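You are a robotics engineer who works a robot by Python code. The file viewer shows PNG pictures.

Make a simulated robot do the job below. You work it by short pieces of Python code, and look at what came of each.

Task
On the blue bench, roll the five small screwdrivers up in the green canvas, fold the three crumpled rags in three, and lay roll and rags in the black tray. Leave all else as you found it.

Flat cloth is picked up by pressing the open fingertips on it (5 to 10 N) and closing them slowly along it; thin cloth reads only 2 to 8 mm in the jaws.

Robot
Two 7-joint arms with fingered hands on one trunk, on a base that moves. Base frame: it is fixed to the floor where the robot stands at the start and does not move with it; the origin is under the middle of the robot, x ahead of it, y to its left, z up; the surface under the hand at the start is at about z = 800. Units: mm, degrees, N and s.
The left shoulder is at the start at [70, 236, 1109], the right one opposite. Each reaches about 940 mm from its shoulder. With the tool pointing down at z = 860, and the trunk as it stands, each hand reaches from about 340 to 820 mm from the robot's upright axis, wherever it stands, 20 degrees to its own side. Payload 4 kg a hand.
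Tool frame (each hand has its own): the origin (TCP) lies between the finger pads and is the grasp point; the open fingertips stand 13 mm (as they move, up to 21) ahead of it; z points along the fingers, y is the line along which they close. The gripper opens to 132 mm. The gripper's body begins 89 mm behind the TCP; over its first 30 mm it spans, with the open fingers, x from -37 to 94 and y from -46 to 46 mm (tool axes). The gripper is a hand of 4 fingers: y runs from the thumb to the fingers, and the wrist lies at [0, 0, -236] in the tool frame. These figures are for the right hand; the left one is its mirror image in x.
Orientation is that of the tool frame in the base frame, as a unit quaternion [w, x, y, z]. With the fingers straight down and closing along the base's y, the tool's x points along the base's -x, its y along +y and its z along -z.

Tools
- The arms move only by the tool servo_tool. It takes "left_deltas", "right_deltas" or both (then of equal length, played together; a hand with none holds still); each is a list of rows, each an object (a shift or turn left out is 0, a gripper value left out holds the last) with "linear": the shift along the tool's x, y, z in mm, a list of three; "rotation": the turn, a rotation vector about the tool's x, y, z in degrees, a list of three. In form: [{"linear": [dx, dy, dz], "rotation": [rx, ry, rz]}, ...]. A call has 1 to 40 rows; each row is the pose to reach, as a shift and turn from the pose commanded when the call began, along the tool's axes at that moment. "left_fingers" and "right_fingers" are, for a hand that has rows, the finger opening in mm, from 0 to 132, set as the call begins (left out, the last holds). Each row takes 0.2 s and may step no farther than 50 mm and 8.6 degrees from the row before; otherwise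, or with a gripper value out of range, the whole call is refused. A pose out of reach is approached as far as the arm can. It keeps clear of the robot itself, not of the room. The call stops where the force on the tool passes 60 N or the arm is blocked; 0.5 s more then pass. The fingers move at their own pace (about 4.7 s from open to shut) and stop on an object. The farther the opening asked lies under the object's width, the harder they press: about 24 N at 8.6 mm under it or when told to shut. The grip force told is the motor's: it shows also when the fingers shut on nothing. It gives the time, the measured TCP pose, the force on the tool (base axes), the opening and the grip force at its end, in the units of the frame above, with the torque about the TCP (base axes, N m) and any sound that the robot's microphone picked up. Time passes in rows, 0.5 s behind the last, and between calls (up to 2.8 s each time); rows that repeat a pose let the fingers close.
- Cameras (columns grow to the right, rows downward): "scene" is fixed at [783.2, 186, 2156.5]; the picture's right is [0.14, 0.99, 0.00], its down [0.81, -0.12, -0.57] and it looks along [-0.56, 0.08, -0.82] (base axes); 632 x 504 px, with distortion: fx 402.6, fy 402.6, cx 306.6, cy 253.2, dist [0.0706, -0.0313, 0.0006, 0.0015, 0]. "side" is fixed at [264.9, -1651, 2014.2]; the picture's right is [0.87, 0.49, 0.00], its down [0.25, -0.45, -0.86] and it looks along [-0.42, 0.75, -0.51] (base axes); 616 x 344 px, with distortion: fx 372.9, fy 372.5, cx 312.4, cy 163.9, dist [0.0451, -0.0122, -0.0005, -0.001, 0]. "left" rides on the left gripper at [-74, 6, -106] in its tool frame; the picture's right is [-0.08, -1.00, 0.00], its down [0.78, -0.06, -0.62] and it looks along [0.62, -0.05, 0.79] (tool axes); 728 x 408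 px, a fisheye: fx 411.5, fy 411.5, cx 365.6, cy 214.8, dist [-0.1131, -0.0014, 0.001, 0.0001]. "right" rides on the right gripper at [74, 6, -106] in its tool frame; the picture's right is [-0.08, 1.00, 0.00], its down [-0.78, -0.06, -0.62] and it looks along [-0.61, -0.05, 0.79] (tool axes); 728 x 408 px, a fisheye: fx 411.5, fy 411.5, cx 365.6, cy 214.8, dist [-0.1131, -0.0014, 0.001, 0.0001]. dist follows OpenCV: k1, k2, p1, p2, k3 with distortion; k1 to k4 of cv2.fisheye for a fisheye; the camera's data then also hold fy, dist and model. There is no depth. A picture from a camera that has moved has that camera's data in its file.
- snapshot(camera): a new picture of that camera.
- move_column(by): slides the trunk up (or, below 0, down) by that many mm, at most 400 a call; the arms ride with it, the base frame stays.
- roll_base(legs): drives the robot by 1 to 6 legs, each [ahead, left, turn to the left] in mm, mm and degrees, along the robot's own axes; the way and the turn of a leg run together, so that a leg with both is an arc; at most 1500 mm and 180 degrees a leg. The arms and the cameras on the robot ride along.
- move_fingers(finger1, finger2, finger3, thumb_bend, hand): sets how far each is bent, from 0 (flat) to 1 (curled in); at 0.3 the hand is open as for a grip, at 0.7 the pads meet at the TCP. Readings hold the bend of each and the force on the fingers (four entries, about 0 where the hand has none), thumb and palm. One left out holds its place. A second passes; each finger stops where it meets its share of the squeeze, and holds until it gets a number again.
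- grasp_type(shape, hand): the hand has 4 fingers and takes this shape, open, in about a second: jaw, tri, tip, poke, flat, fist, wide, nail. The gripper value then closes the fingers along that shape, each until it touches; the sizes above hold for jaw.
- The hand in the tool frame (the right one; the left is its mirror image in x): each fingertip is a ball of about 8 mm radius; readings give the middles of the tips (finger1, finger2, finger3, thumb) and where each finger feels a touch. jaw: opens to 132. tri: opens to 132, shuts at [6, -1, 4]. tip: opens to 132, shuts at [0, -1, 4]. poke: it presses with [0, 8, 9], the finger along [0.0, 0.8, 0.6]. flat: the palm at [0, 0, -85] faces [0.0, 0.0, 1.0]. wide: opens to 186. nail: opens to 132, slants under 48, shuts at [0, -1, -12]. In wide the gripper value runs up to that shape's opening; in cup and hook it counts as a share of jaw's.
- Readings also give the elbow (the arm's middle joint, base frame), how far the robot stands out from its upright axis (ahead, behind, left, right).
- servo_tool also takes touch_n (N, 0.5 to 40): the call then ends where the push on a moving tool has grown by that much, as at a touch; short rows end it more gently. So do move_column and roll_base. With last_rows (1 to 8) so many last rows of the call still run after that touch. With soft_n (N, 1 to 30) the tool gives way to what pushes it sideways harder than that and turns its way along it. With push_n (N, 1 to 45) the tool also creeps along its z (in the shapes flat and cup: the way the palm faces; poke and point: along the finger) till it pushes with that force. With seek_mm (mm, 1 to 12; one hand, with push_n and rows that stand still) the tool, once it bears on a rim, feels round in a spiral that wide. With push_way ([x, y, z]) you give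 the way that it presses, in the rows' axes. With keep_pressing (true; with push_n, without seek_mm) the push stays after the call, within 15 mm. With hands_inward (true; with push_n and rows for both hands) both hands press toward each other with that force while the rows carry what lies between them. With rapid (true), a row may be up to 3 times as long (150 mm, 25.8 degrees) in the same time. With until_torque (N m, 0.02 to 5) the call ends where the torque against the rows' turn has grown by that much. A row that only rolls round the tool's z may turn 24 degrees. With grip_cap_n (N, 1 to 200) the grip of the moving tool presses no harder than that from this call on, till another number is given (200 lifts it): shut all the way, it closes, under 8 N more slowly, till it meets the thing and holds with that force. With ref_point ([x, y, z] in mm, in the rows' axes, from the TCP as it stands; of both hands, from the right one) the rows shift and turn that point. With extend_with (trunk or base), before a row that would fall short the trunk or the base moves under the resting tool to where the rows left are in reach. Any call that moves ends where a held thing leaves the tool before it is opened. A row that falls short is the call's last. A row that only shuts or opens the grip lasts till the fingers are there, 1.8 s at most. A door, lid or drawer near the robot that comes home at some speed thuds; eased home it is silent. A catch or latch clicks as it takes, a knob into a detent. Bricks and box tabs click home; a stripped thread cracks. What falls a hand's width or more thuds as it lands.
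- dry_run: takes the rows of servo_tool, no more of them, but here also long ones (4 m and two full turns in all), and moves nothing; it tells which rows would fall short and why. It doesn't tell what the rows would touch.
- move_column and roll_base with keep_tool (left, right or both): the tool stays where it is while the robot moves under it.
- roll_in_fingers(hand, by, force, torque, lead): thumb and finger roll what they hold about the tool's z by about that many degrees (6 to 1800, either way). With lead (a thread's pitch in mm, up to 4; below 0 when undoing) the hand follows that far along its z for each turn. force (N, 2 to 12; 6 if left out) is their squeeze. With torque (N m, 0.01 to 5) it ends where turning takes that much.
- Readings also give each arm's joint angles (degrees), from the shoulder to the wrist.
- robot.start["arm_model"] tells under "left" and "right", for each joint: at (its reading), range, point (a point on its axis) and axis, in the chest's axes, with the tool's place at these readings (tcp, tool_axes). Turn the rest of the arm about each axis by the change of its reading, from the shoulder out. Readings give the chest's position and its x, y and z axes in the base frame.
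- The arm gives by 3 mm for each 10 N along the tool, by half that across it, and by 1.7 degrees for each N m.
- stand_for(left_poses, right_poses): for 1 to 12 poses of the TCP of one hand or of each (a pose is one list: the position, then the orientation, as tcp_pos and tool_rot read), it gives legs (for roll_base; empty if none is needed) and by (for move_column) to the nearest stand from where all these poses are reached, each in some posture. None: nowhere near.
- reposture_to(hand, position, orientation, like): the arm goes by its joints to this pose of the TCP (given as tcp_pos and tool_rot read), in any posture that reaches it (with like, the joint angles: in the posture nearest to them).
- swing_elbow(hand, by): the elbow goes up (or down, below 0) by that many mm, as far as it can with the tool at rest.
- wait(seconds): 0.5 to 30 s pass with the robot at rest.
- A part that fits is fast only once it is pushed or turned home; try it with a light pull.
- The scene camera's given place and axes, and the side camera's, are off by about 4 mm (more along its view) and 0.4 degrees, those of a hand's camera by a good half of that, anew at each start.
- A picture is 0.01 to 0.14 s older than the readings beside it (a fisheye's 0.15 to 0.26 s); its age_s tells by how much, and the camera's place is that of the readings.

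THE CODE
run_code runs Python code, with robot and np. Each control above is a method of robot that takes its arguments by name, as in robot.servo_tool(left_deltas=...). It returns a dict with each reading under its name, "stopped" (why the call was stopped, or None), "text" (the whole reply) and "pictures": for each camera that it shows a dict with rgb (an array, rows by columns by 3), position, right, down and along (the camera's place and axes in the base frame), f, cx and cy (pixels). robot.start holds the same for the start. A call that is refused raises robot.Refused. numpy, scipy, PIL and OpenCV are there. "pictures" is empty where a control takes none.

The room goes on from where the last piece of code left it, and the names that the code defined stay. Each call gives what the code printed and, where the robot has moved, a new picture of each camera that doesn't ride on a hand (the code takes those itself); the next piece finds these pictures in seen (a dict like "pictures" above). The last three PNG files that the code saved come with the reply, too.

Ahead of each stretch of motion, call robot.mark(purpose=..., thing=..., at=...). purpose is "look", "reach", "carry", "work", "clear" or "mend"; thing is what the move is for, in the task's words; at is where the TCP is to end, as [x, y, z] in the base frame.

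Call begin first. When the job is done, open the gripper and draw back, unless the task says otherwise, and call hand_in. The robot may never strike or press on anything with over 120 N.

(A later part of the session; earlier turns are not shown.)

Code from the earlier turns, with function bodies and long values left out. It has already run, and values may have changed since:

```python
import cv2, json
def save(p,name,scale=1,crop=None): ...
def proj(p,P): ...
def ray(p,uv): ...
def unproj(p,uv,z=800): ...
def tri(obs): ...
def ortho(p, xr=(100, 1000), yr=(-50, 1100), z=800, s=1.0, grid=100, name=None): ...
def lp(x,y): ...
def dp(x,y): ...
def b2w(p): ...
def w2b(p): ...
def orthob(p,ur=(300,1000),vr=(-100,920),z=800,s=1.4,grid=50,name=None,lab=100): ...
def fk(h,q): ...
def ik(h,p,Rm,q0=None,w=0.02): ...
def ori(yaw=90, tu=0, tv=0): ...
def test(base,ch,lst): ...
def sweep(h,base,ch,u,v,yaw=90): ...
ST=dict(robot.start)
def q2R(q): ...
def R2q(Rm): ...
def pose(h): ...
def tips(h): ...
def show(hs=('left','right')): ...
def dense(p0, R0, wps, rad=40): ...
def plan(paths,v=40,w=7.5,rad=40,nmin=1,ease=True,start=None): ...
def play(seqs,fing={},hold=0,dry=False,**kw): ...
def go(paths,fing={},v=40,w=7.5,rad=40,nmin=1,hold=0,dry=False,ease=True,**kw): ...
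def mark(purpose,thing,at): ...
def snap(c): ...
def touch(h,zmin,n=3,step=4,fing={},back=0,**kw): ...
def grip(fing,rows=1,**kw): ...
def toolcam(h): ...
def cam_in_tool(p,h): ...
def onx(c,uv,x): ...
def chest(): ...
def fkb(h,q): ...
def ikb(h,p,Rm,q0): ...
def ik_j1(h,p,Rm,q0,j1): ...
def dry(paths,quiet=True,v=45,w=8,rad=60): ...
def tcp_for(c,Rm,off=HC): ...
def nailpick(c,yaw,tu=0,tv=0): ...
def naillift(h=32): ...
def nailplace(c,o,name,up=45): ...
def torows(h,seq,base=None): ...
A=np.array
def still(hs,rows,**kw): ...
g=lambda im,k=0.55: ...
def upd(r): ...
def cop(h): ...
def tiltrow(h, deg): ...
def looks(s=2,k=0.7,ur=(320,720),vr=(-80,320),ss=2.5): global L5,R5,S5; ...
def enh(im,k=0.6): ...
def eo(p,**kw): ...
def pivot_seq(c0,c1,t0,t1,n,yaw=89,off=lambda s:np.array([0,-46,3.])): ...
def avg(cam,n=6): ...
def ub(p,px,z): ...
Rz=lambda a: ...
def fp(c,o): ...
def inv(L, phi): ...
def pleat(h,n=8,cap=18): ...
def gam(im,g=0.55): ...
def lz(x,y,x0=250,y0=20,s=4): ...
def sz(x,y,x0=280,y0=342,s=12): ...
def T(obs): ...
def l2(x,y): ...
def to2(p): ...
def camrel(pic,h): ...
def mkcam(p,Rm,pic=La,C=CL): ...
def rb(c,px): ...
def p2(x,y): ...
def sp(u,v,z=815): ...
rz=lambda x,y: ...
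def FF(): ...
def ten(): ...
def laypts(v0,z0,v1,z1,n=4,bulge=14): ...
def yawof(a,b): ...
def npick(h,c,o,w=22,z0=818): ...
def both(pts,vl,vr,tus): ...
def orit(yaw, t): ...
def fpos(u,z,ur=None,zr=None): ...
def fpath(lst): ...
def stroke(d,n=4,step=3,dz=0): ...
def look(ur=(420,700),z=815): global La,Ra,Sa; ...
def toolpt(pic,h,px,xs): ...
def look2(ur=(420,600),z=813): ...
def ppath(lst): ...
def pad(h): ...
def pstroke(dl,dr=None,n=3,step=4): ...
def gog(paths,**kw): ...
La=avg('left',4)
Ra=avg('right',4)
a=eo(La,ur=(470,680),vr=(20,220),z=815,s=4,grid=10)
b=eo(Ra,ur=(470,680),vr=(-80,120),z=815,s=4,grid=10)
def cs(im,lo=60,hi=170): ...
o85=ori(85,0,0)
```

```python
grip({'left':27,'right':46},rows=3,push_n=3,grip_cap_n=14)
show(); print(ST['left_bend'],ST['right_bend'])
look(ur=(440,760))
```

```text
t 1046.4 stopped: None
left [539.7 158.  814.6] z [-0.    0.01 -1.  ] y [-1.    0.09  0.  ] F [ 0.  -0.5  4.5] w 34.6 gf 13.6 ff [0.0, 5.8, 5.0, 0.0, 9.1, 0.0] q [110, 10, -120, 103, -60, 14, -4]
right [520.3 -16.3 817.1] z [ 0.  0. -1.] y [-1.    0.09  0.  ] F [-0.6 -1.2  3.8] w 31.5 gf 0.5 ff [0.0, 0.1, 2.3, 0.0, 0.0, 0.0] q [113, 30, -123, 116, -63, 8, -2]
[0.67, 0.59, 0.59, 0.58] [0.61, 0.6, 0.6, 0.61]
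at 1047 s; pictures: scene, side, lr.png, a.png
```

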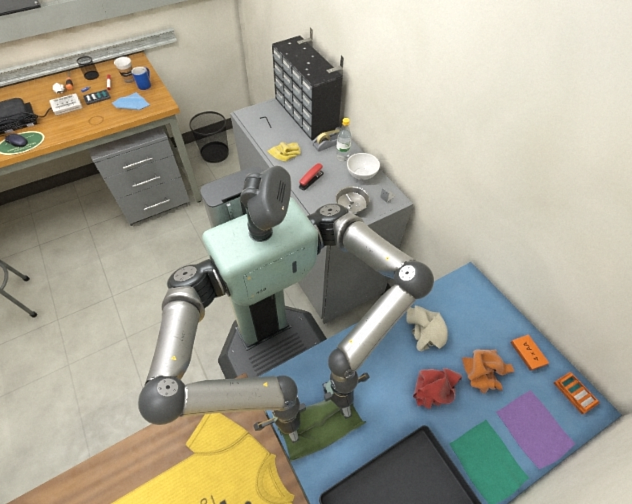

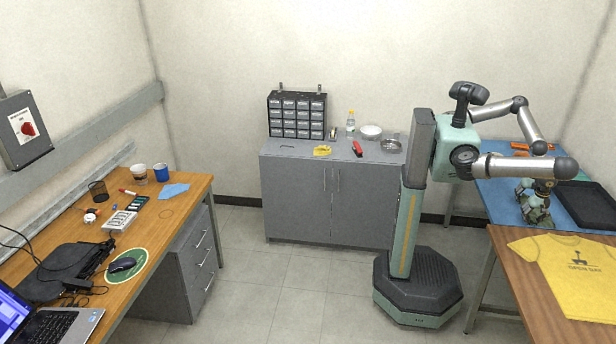

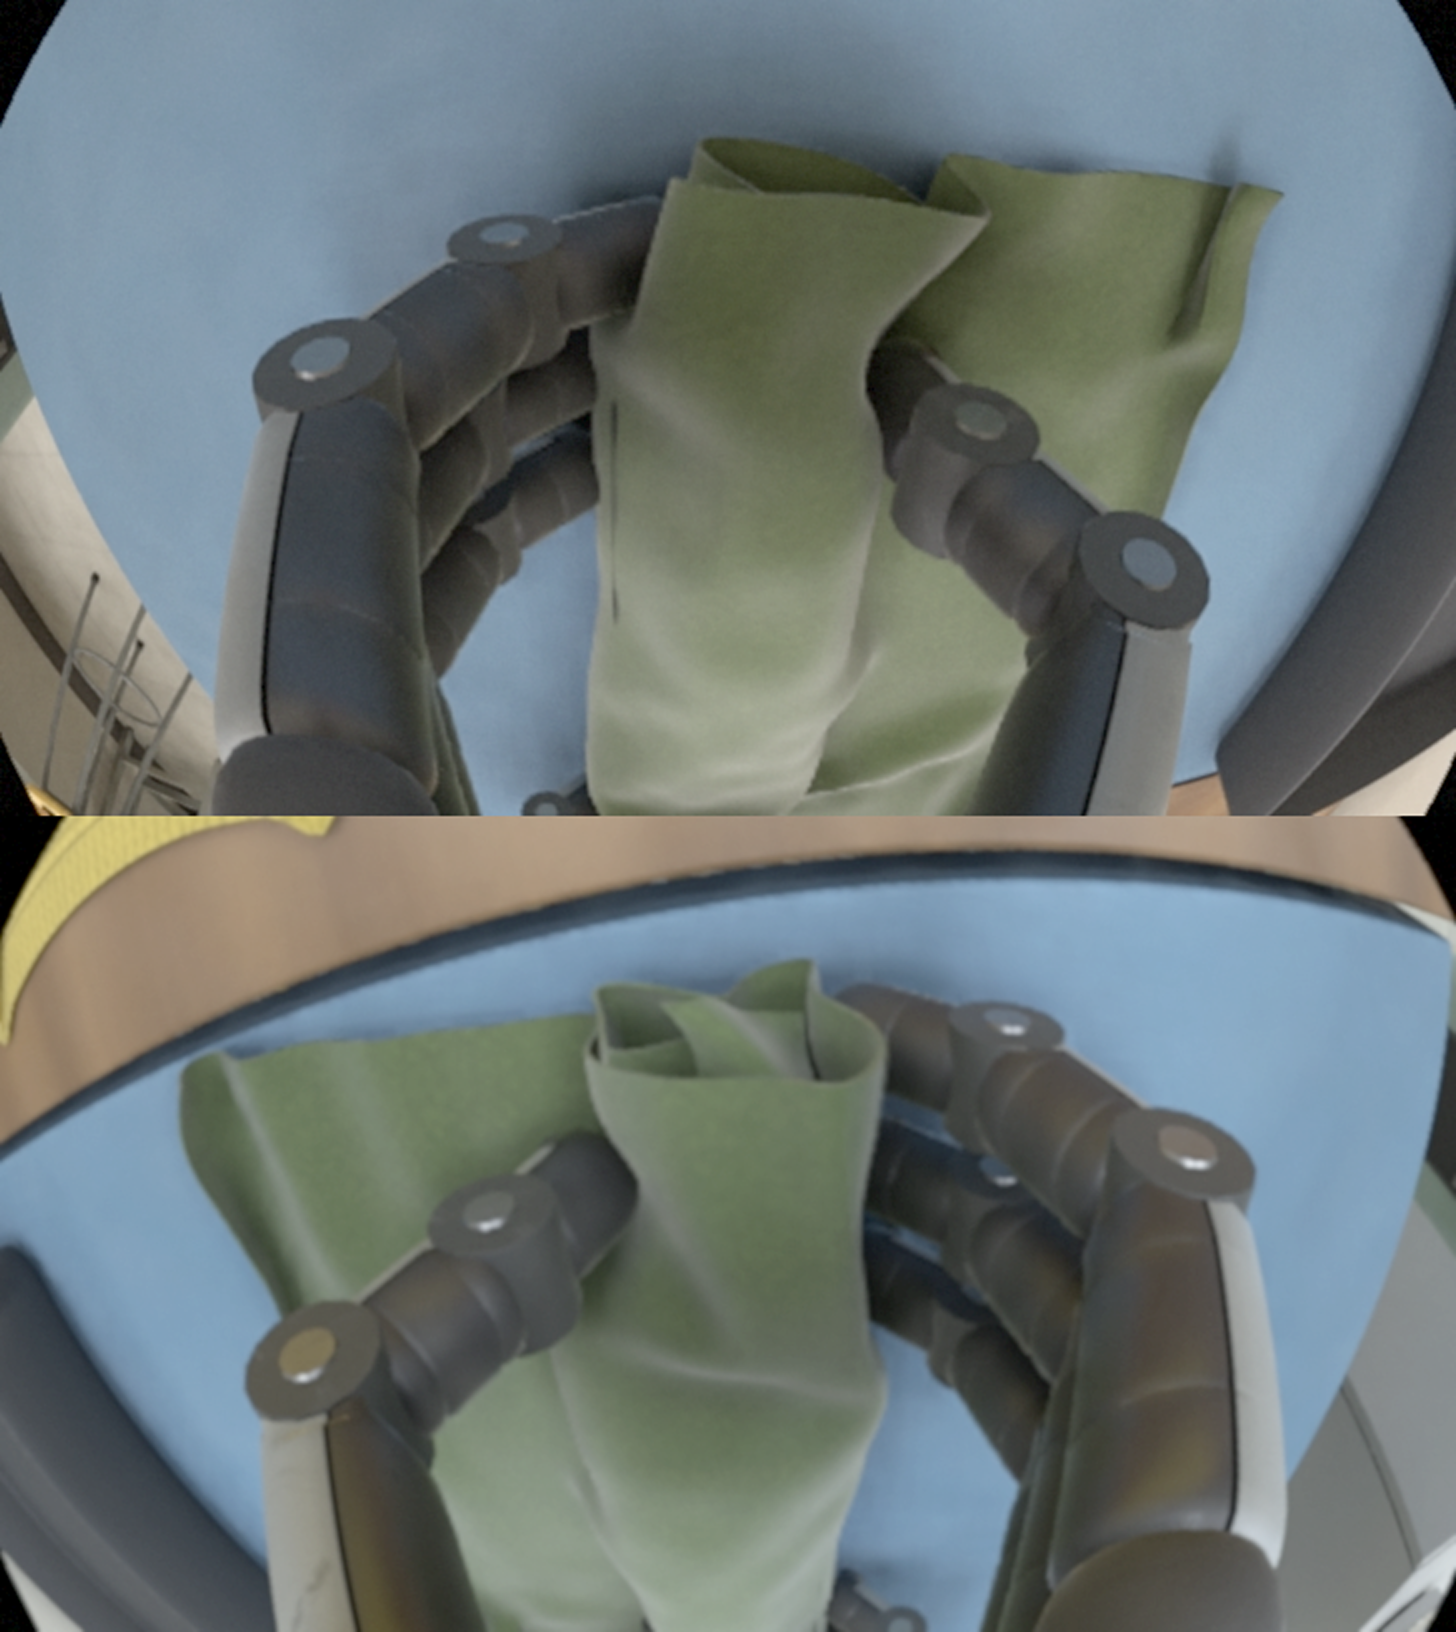

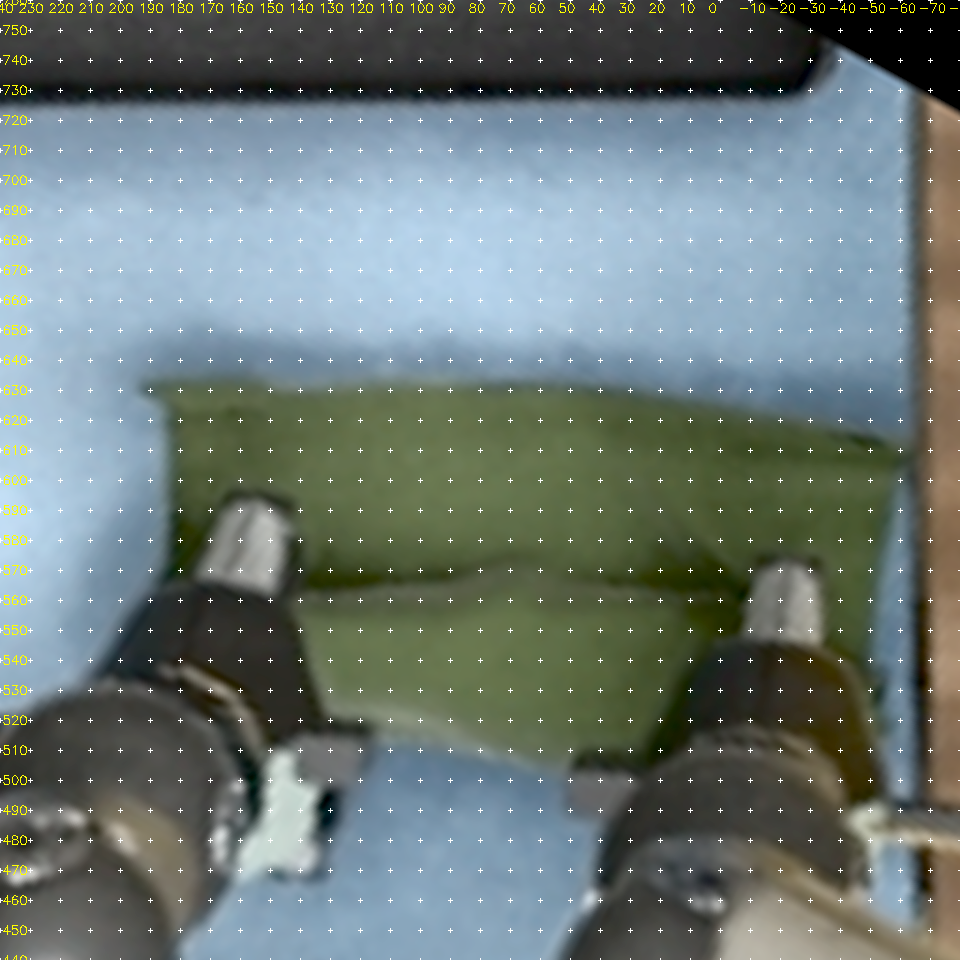

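```python
r=upd(robot.move_fingers(finger1=0.66,finger2=0.675,thumb_bend=0.675,hand='right'))
print(r['text'][:300])
show(); print(ST['left_bend'],ST['right_bend'],ST['right_fingertips'])
look(ur=(440,760))
```

```text
clock: 1051.2
left_tcp_pos: [446.0, 342.5, 814.7]
left_tool_rot: [0.001, 0.799, -0.601, -0.003]
left_force: [0.7, -0.5, 4.9]
left_mean force: [0.05, -0.64, 4.76]
left_moment: [0.08, 0.14, -0.12]
left_gripper_width: 34.2
left_gripper_force: 14.6
left_shape: jaw
left_bend: [0.67, 0.59, 0.58, 0.58]
lef
t 1051.2 stopped: None
left [539.7 158.  814.7] z [-0.  0. -1.] y [-1.    0.09  0.01] F [ 0.5 -0.7  4.9] w 34.2 gf 14.6 ff [0.0, 7.4, 6.0, 0.0, 10.0, 0.0] q [110, 10, -120, 103, -60, 14, -4]
right [522.3 -16.3 819.4] z [ 0. -0. -1.] y [-1.    0.09 -0.  ] F [ 2.7 -1.8  8.5] w 28.1 gf 3.9 ff [0.0, 7.8, 0.7, 0.1, 0.0, 0.1] q [113, 30, -123, 116, -63, 9, -2]
[0.67, 0.59, 0.58, 0.58] [0.65, 0.59, 0.6, 0.65] [[22.8, 14.1, 5.4], [-0.2, 25.4, 7.4], [-23.7, 25.1, 6.2], [0.4, -20.8, 5.6]]
at 1052 s; pictures: scene, side, lr.png, a.png
```

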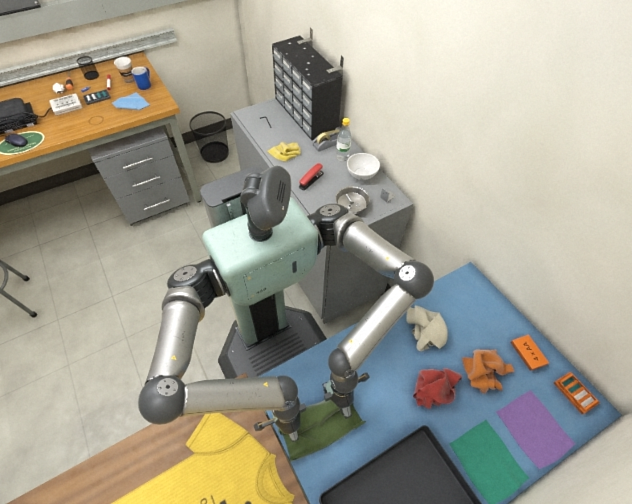

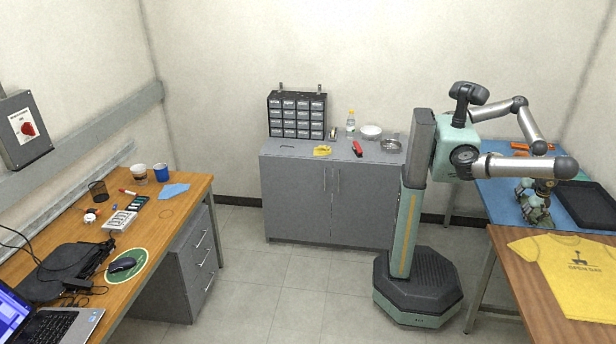

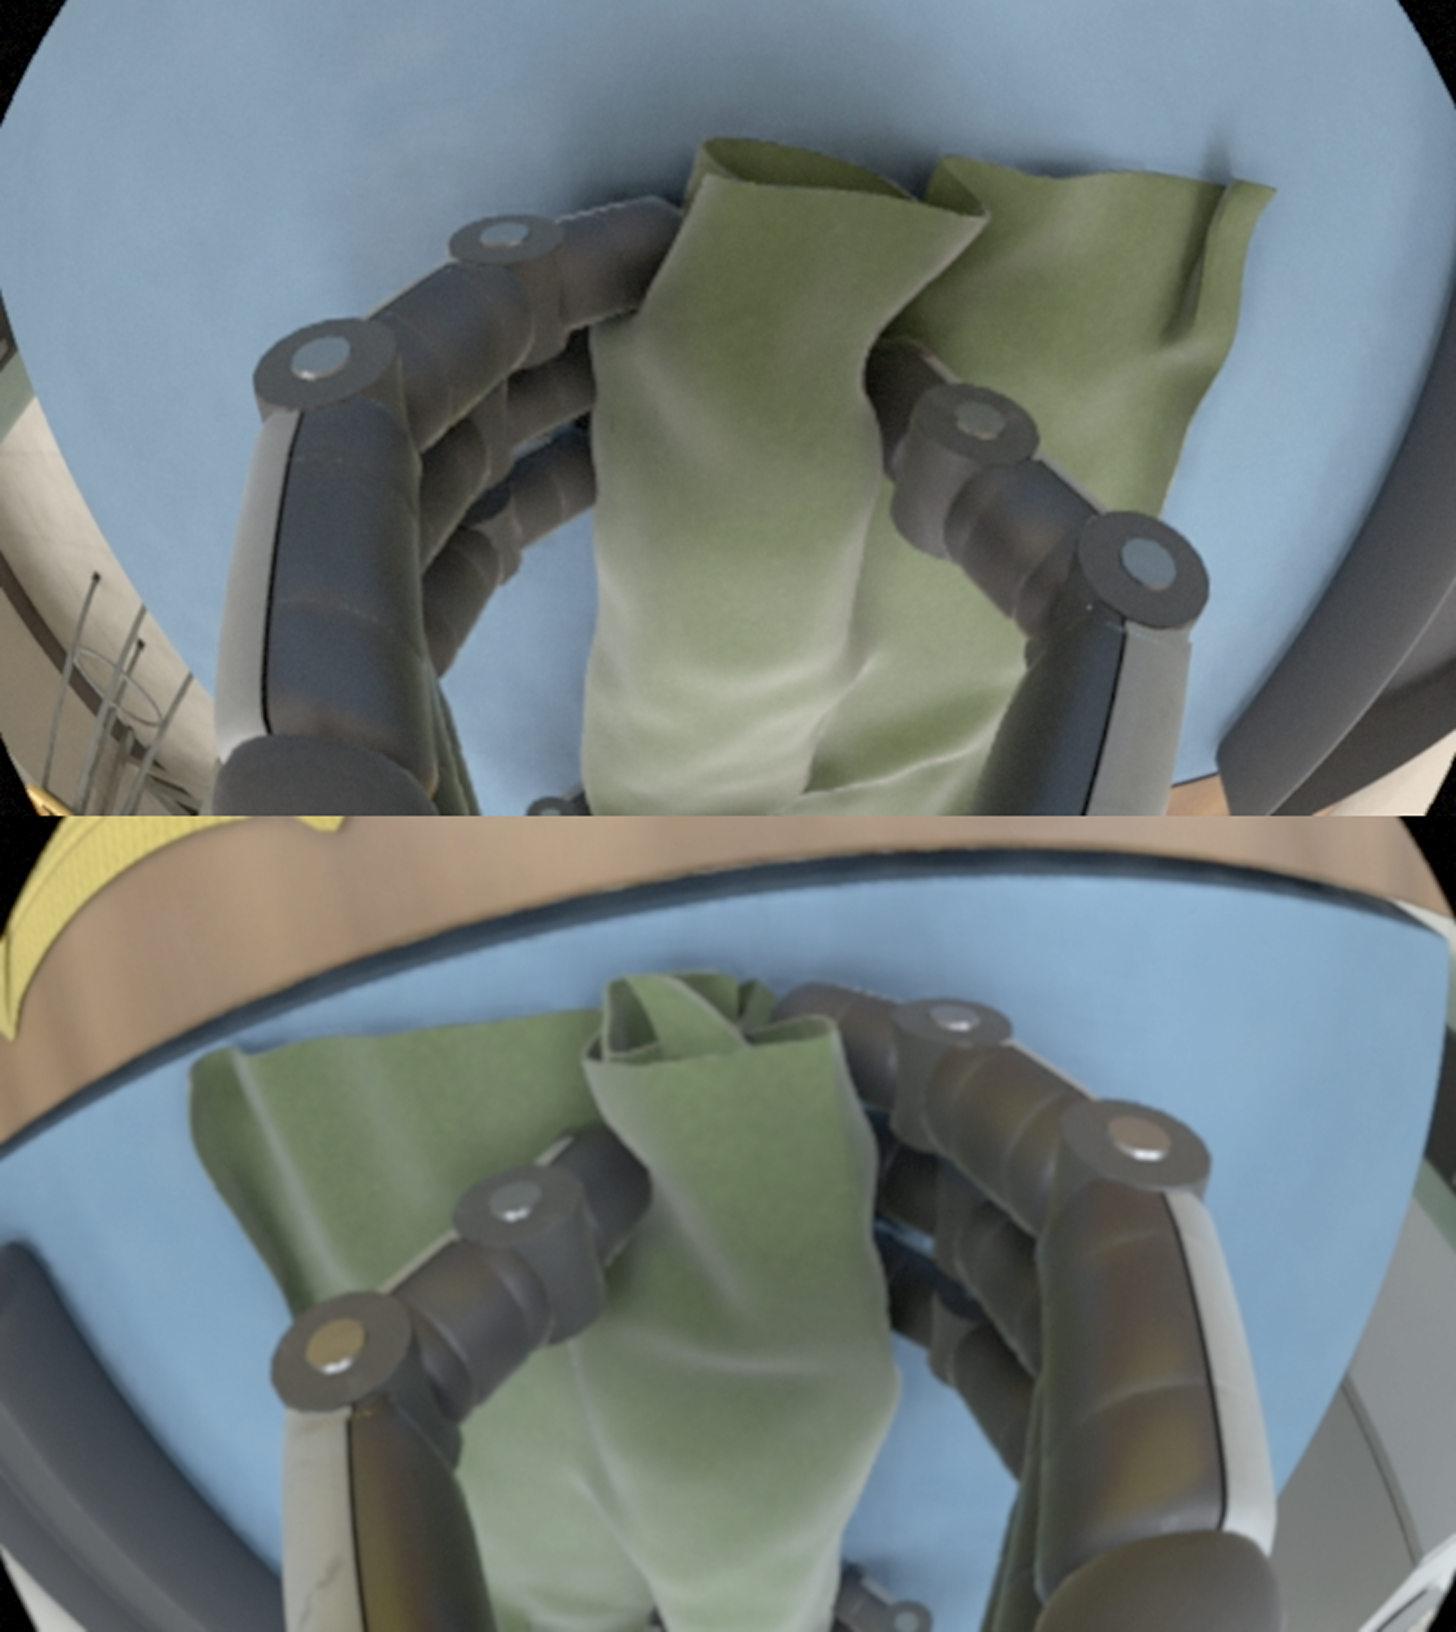

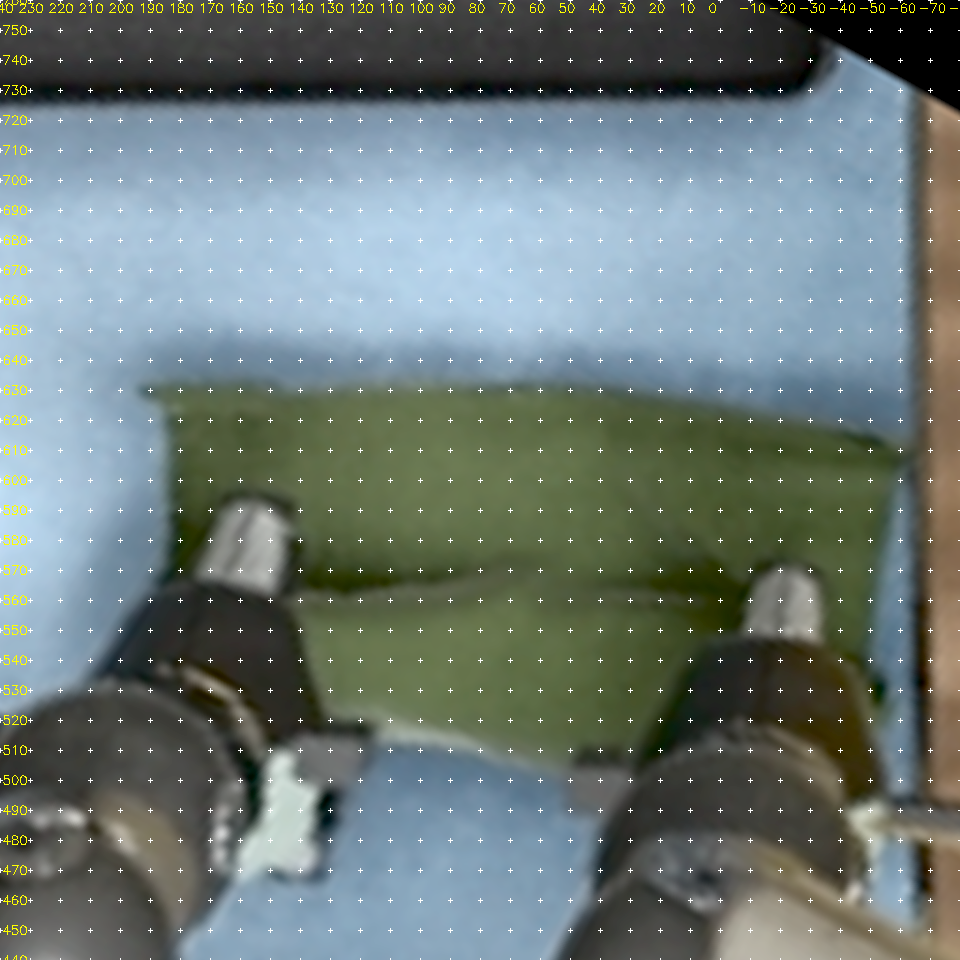

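```python
r=gog({'right':[((521,-16.3,820),o85)]},v=2,hold=4)
show(); print(ST['left_bend'],ST['right_bend'],ST['right_fingertips'])
look(ur=(440,760))
```

```text
t 1056.2 stopped: None
left [539.1 158.3 814.9] z [-0.  0. -1.] y [-1.    0.09  0.01] F [-0.1 -0.8  5.3] w 33.4 gf 13.7 ff [0.1, 8.2, 3.9, 0.1, 9.6, 0.1] q [110, 10, -120, 103, -60, 14, -4]
right [519.  -15.9 818.3] z [-0. -0. -1.] y [-1.    0.09  0.  ] F [ 0.  -0.5  5.3] w 22.4 gf 2.6 ff [0.0, 5.1, 0.0, 0.0, 0.0, 0.0] q [113, 30, -123, 116, -63, 9, -2]
[0.67, 0.59, 0.58, 0.59] [0.66, 0.61, 0.6, 0.67] [[22.8, 14.1, 5.4], [-0.4, 22.0, 6.4], [-22.7, 23.9, 5.7], [-0.1, -13.9, 3.7]]
at 1057 s; pictures: scene, side, lr.png, a.png
```

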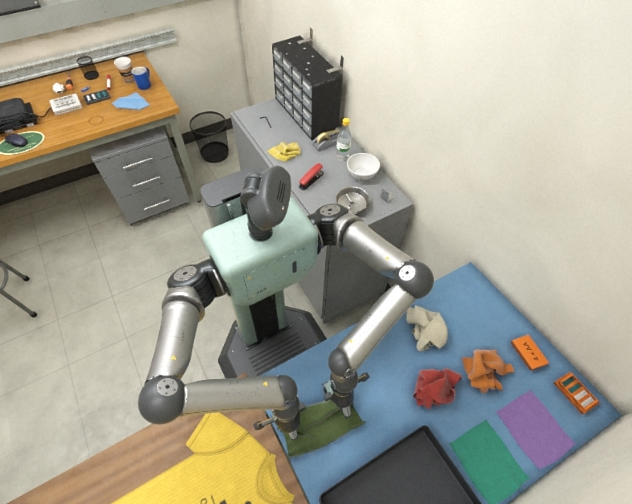

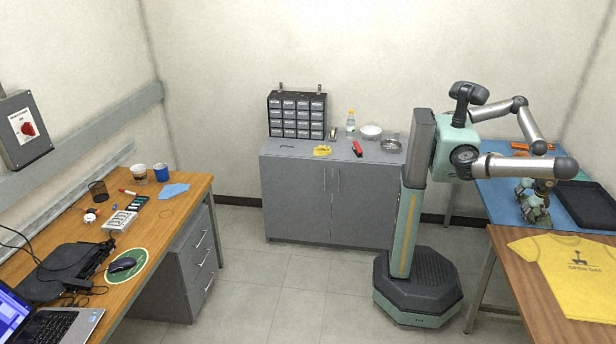

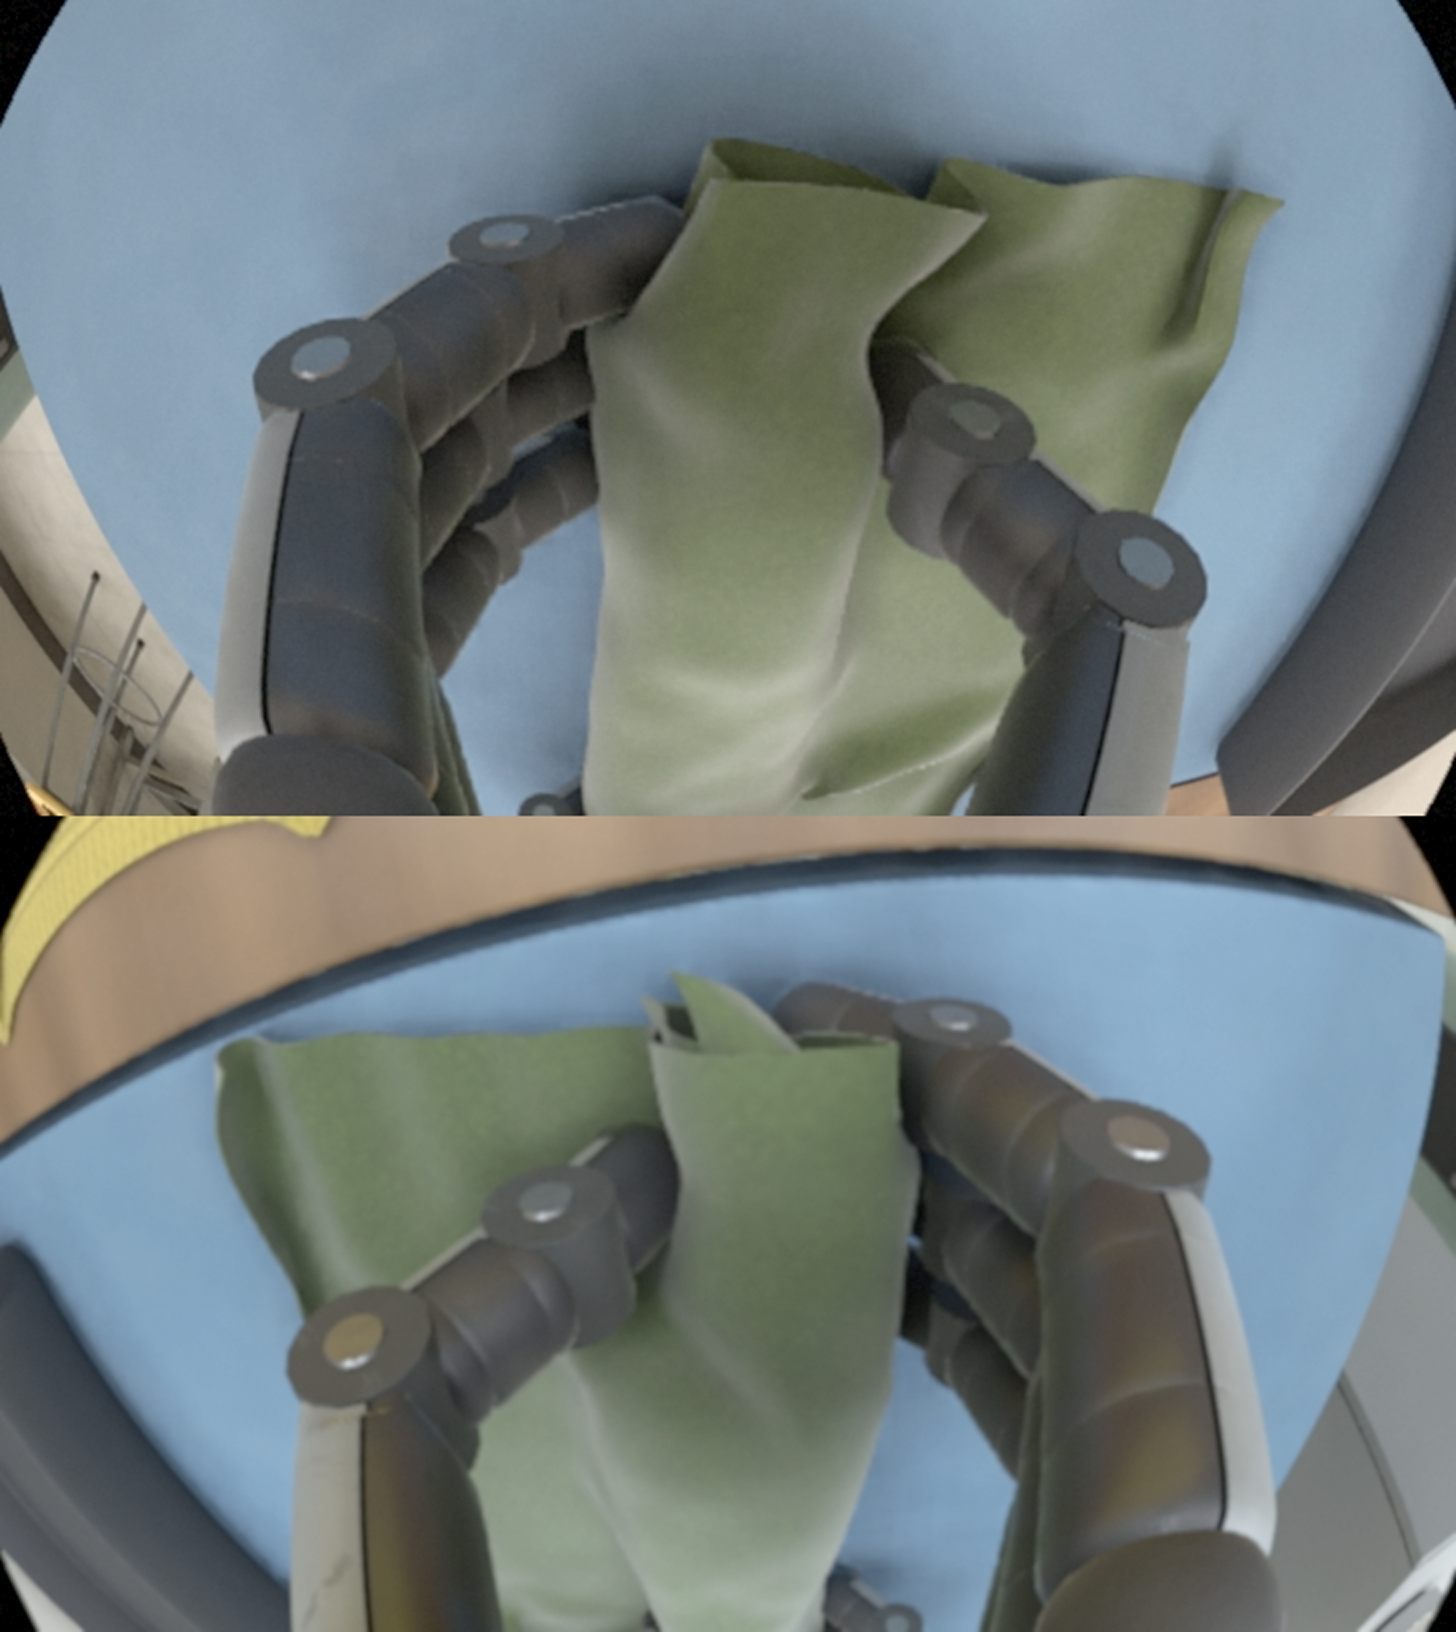

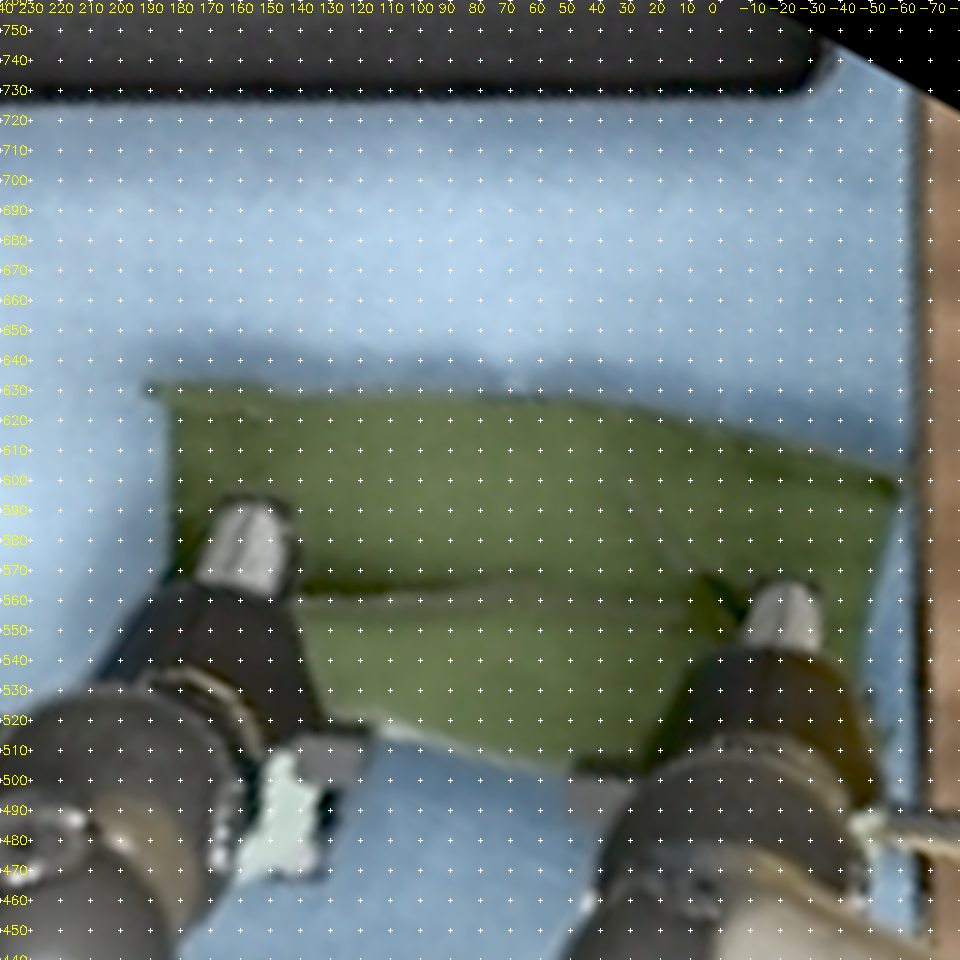

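```python
mark('carry','canvas roll',(815,170,825))
pl=pose('left')[0]; pr=pose('right')[0]
r=gog({'left':[(pl+A([0,0,22]),o85)],'right':[(pr+A([0,0,22]),o85)]},v=4)
show(); print(ST['left_bend'],ST['right_bend'],ST['right_fingertips'])
look(ur=(440,760))
```

```text
t 1059.0 stopped: None
left [540.5 158.5 835. ] z [ 0.  0. -1.] y [-1.    0.09  0.  ] F [-0.3 -0.7 -0.3] w 22.8 gf 0.7 ff [0.1, 0.1, 0.0, 0.0, 0.0, 0.0] q [113, 11, -119, 104, -62, 16, -4]
right [518.9 -16.7 838.4] z [-0.  0. -1.] y [-1.    0.08  0.  ] F [ 0.2 -0.5  0.4] w 22.4 gf 0.1 ff [0.0, 0.0, 0.1, 0.1, 0.0, 0.0] q [115, 31, -121, 117, -64, 11, -2]
[0.66, 0.65, 0.64, 0.62] [0.66, 0.61, 0.6, 0.67] [[22.8, 14.1, 5.4], [-0.4, 22.0, 6.4], [-22.7, 23.9, 5.7], [-0.2, -15.4, 3.2]]
at 1060 s; pictures: scene, side, lr.png, a.png
```

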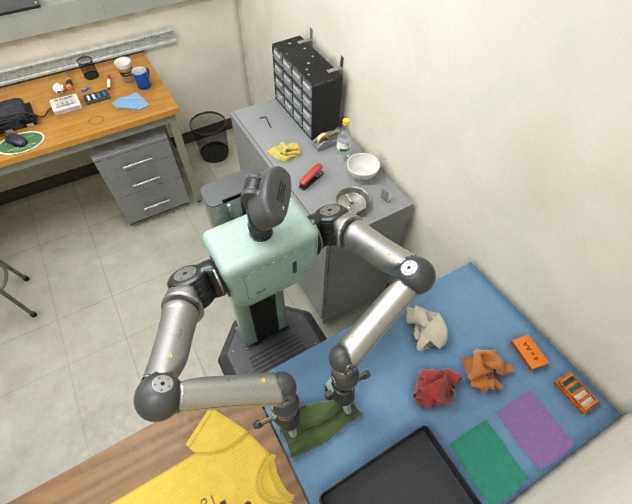

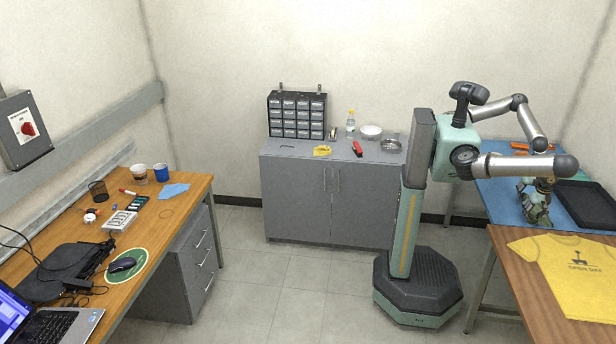

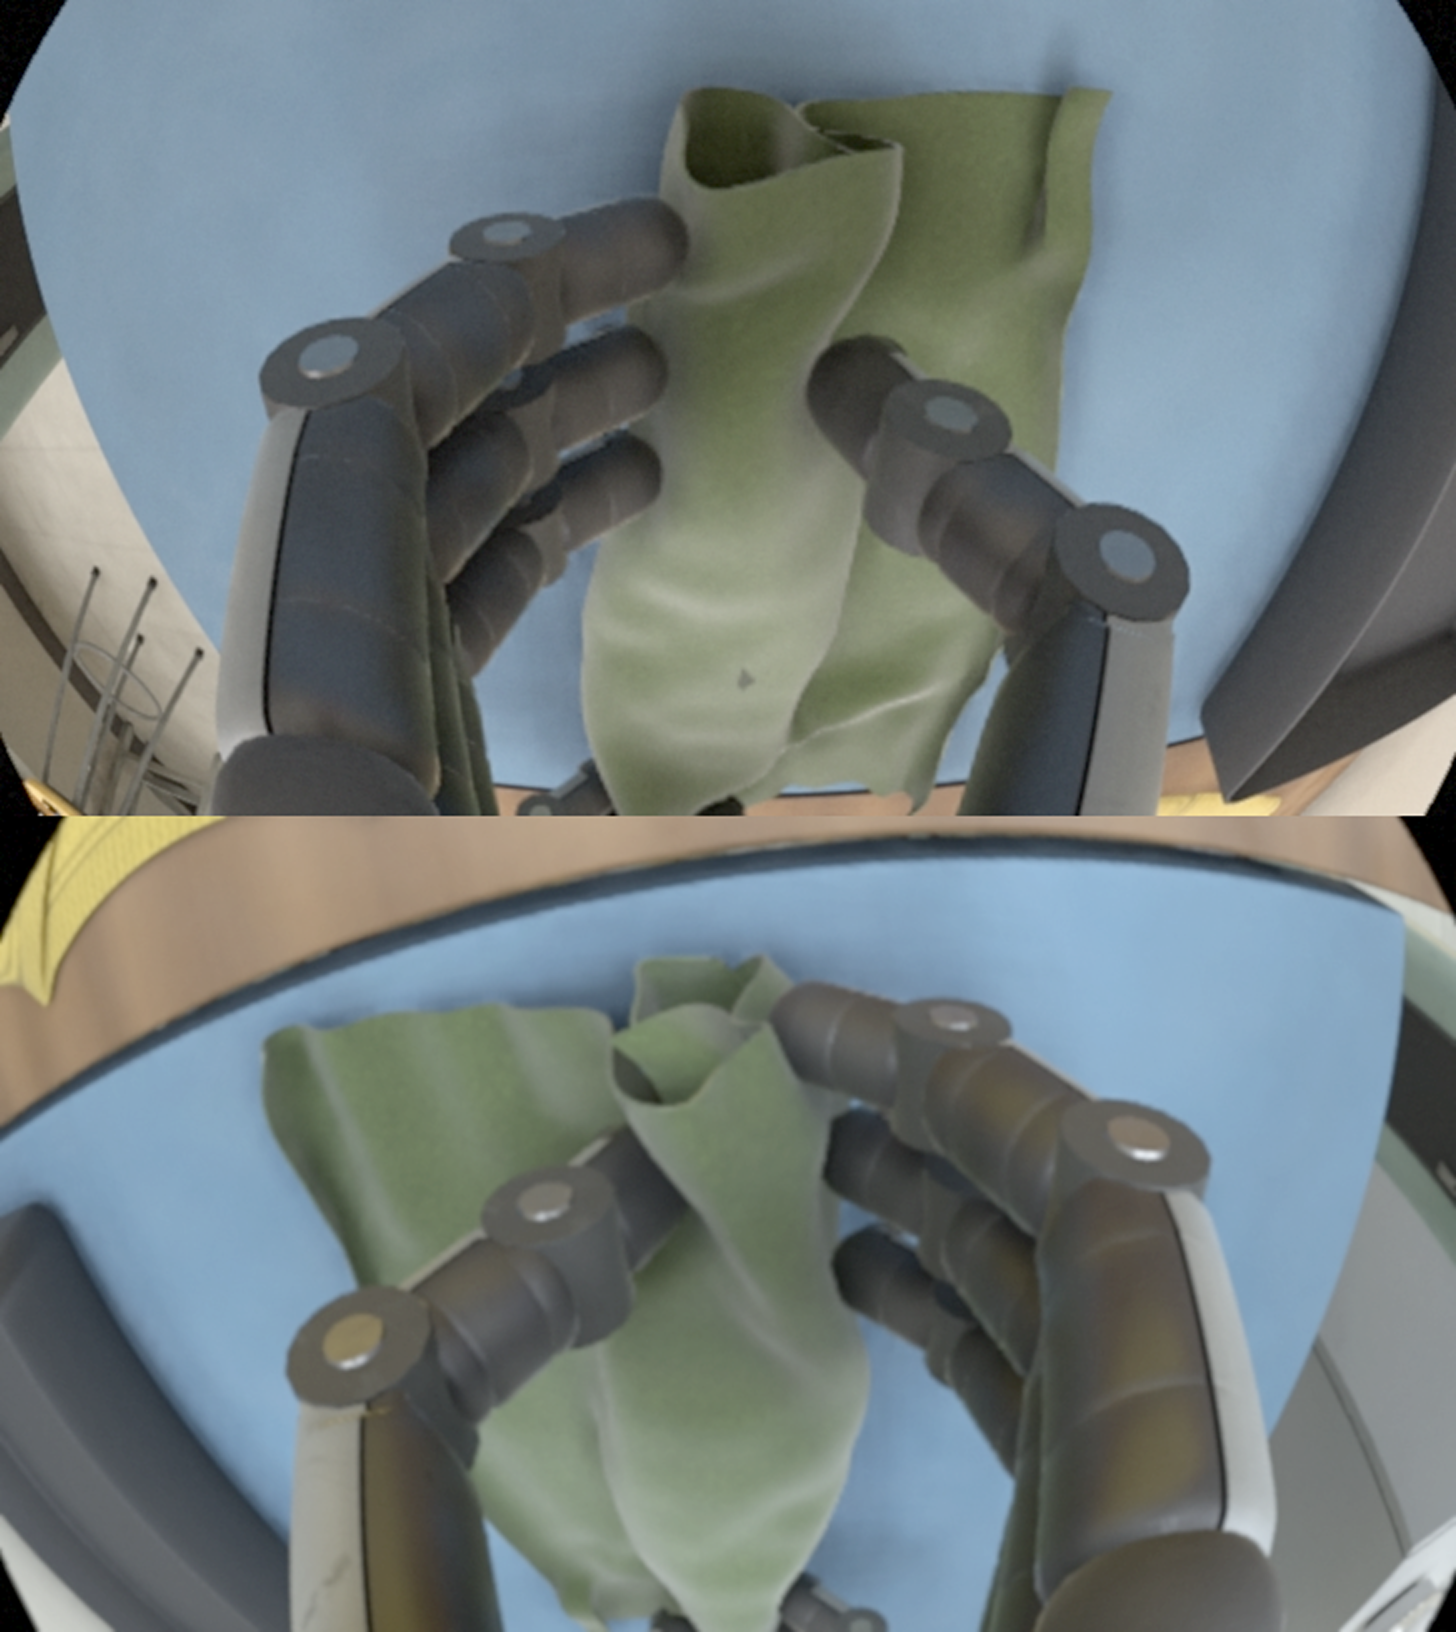

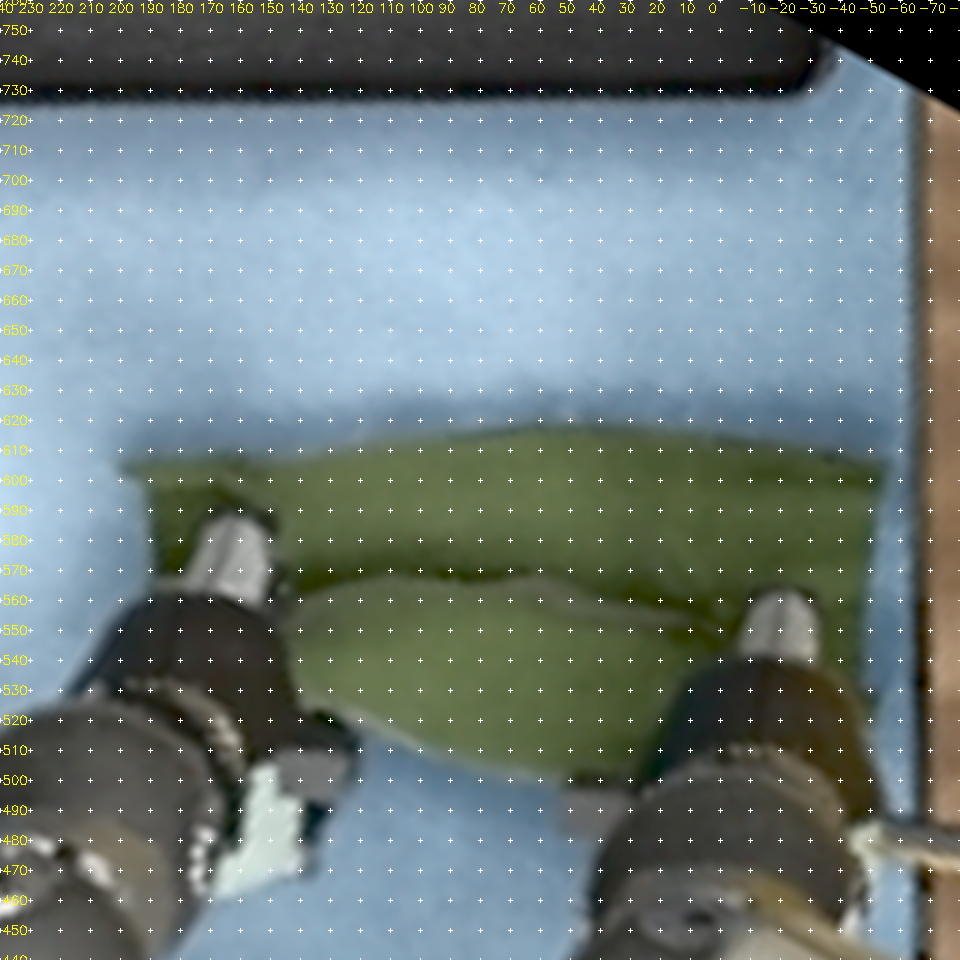

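```python
La=avg('left',6);Ra=avg('right',6);Sa=avg('scene',4);Da=avg('side',4)
a=cv2.resize(gam(La['rgb'],0.7)[20:408,270:480],None,fx=4,fy=4,interpolation=cv2.INTER_CUBIC)
b=cv2.resize(gam(Ra['rgb'],0.7)[20:408,260:470],None,fx=4,fy=4,interpolation=cv2.INTER_CUBIC)
save(np.hstack([a,b]),'a.png')
for z in (815,825,835): print(ub(La,p2(745,680),z))
save(np.hstack([cv2.resize(gam(Sa['rgb'],0.7)[380:470,270:380],None,fx=7,fy=7,interpolation=cv2.INTER_CUBIC),cv2.resize(gam(Da['rgb'],0.7)[170:233,500:570],None,fx=10,fy=10,interpolation=cv2.INTER_CUBIC)]),'b.png')
```

```text
[542.7  48.4 815. ]
[542.5  63.  825. ]
[542.4  77.7 835. ]
at 1060 s; pictures: a.png, b.png
```

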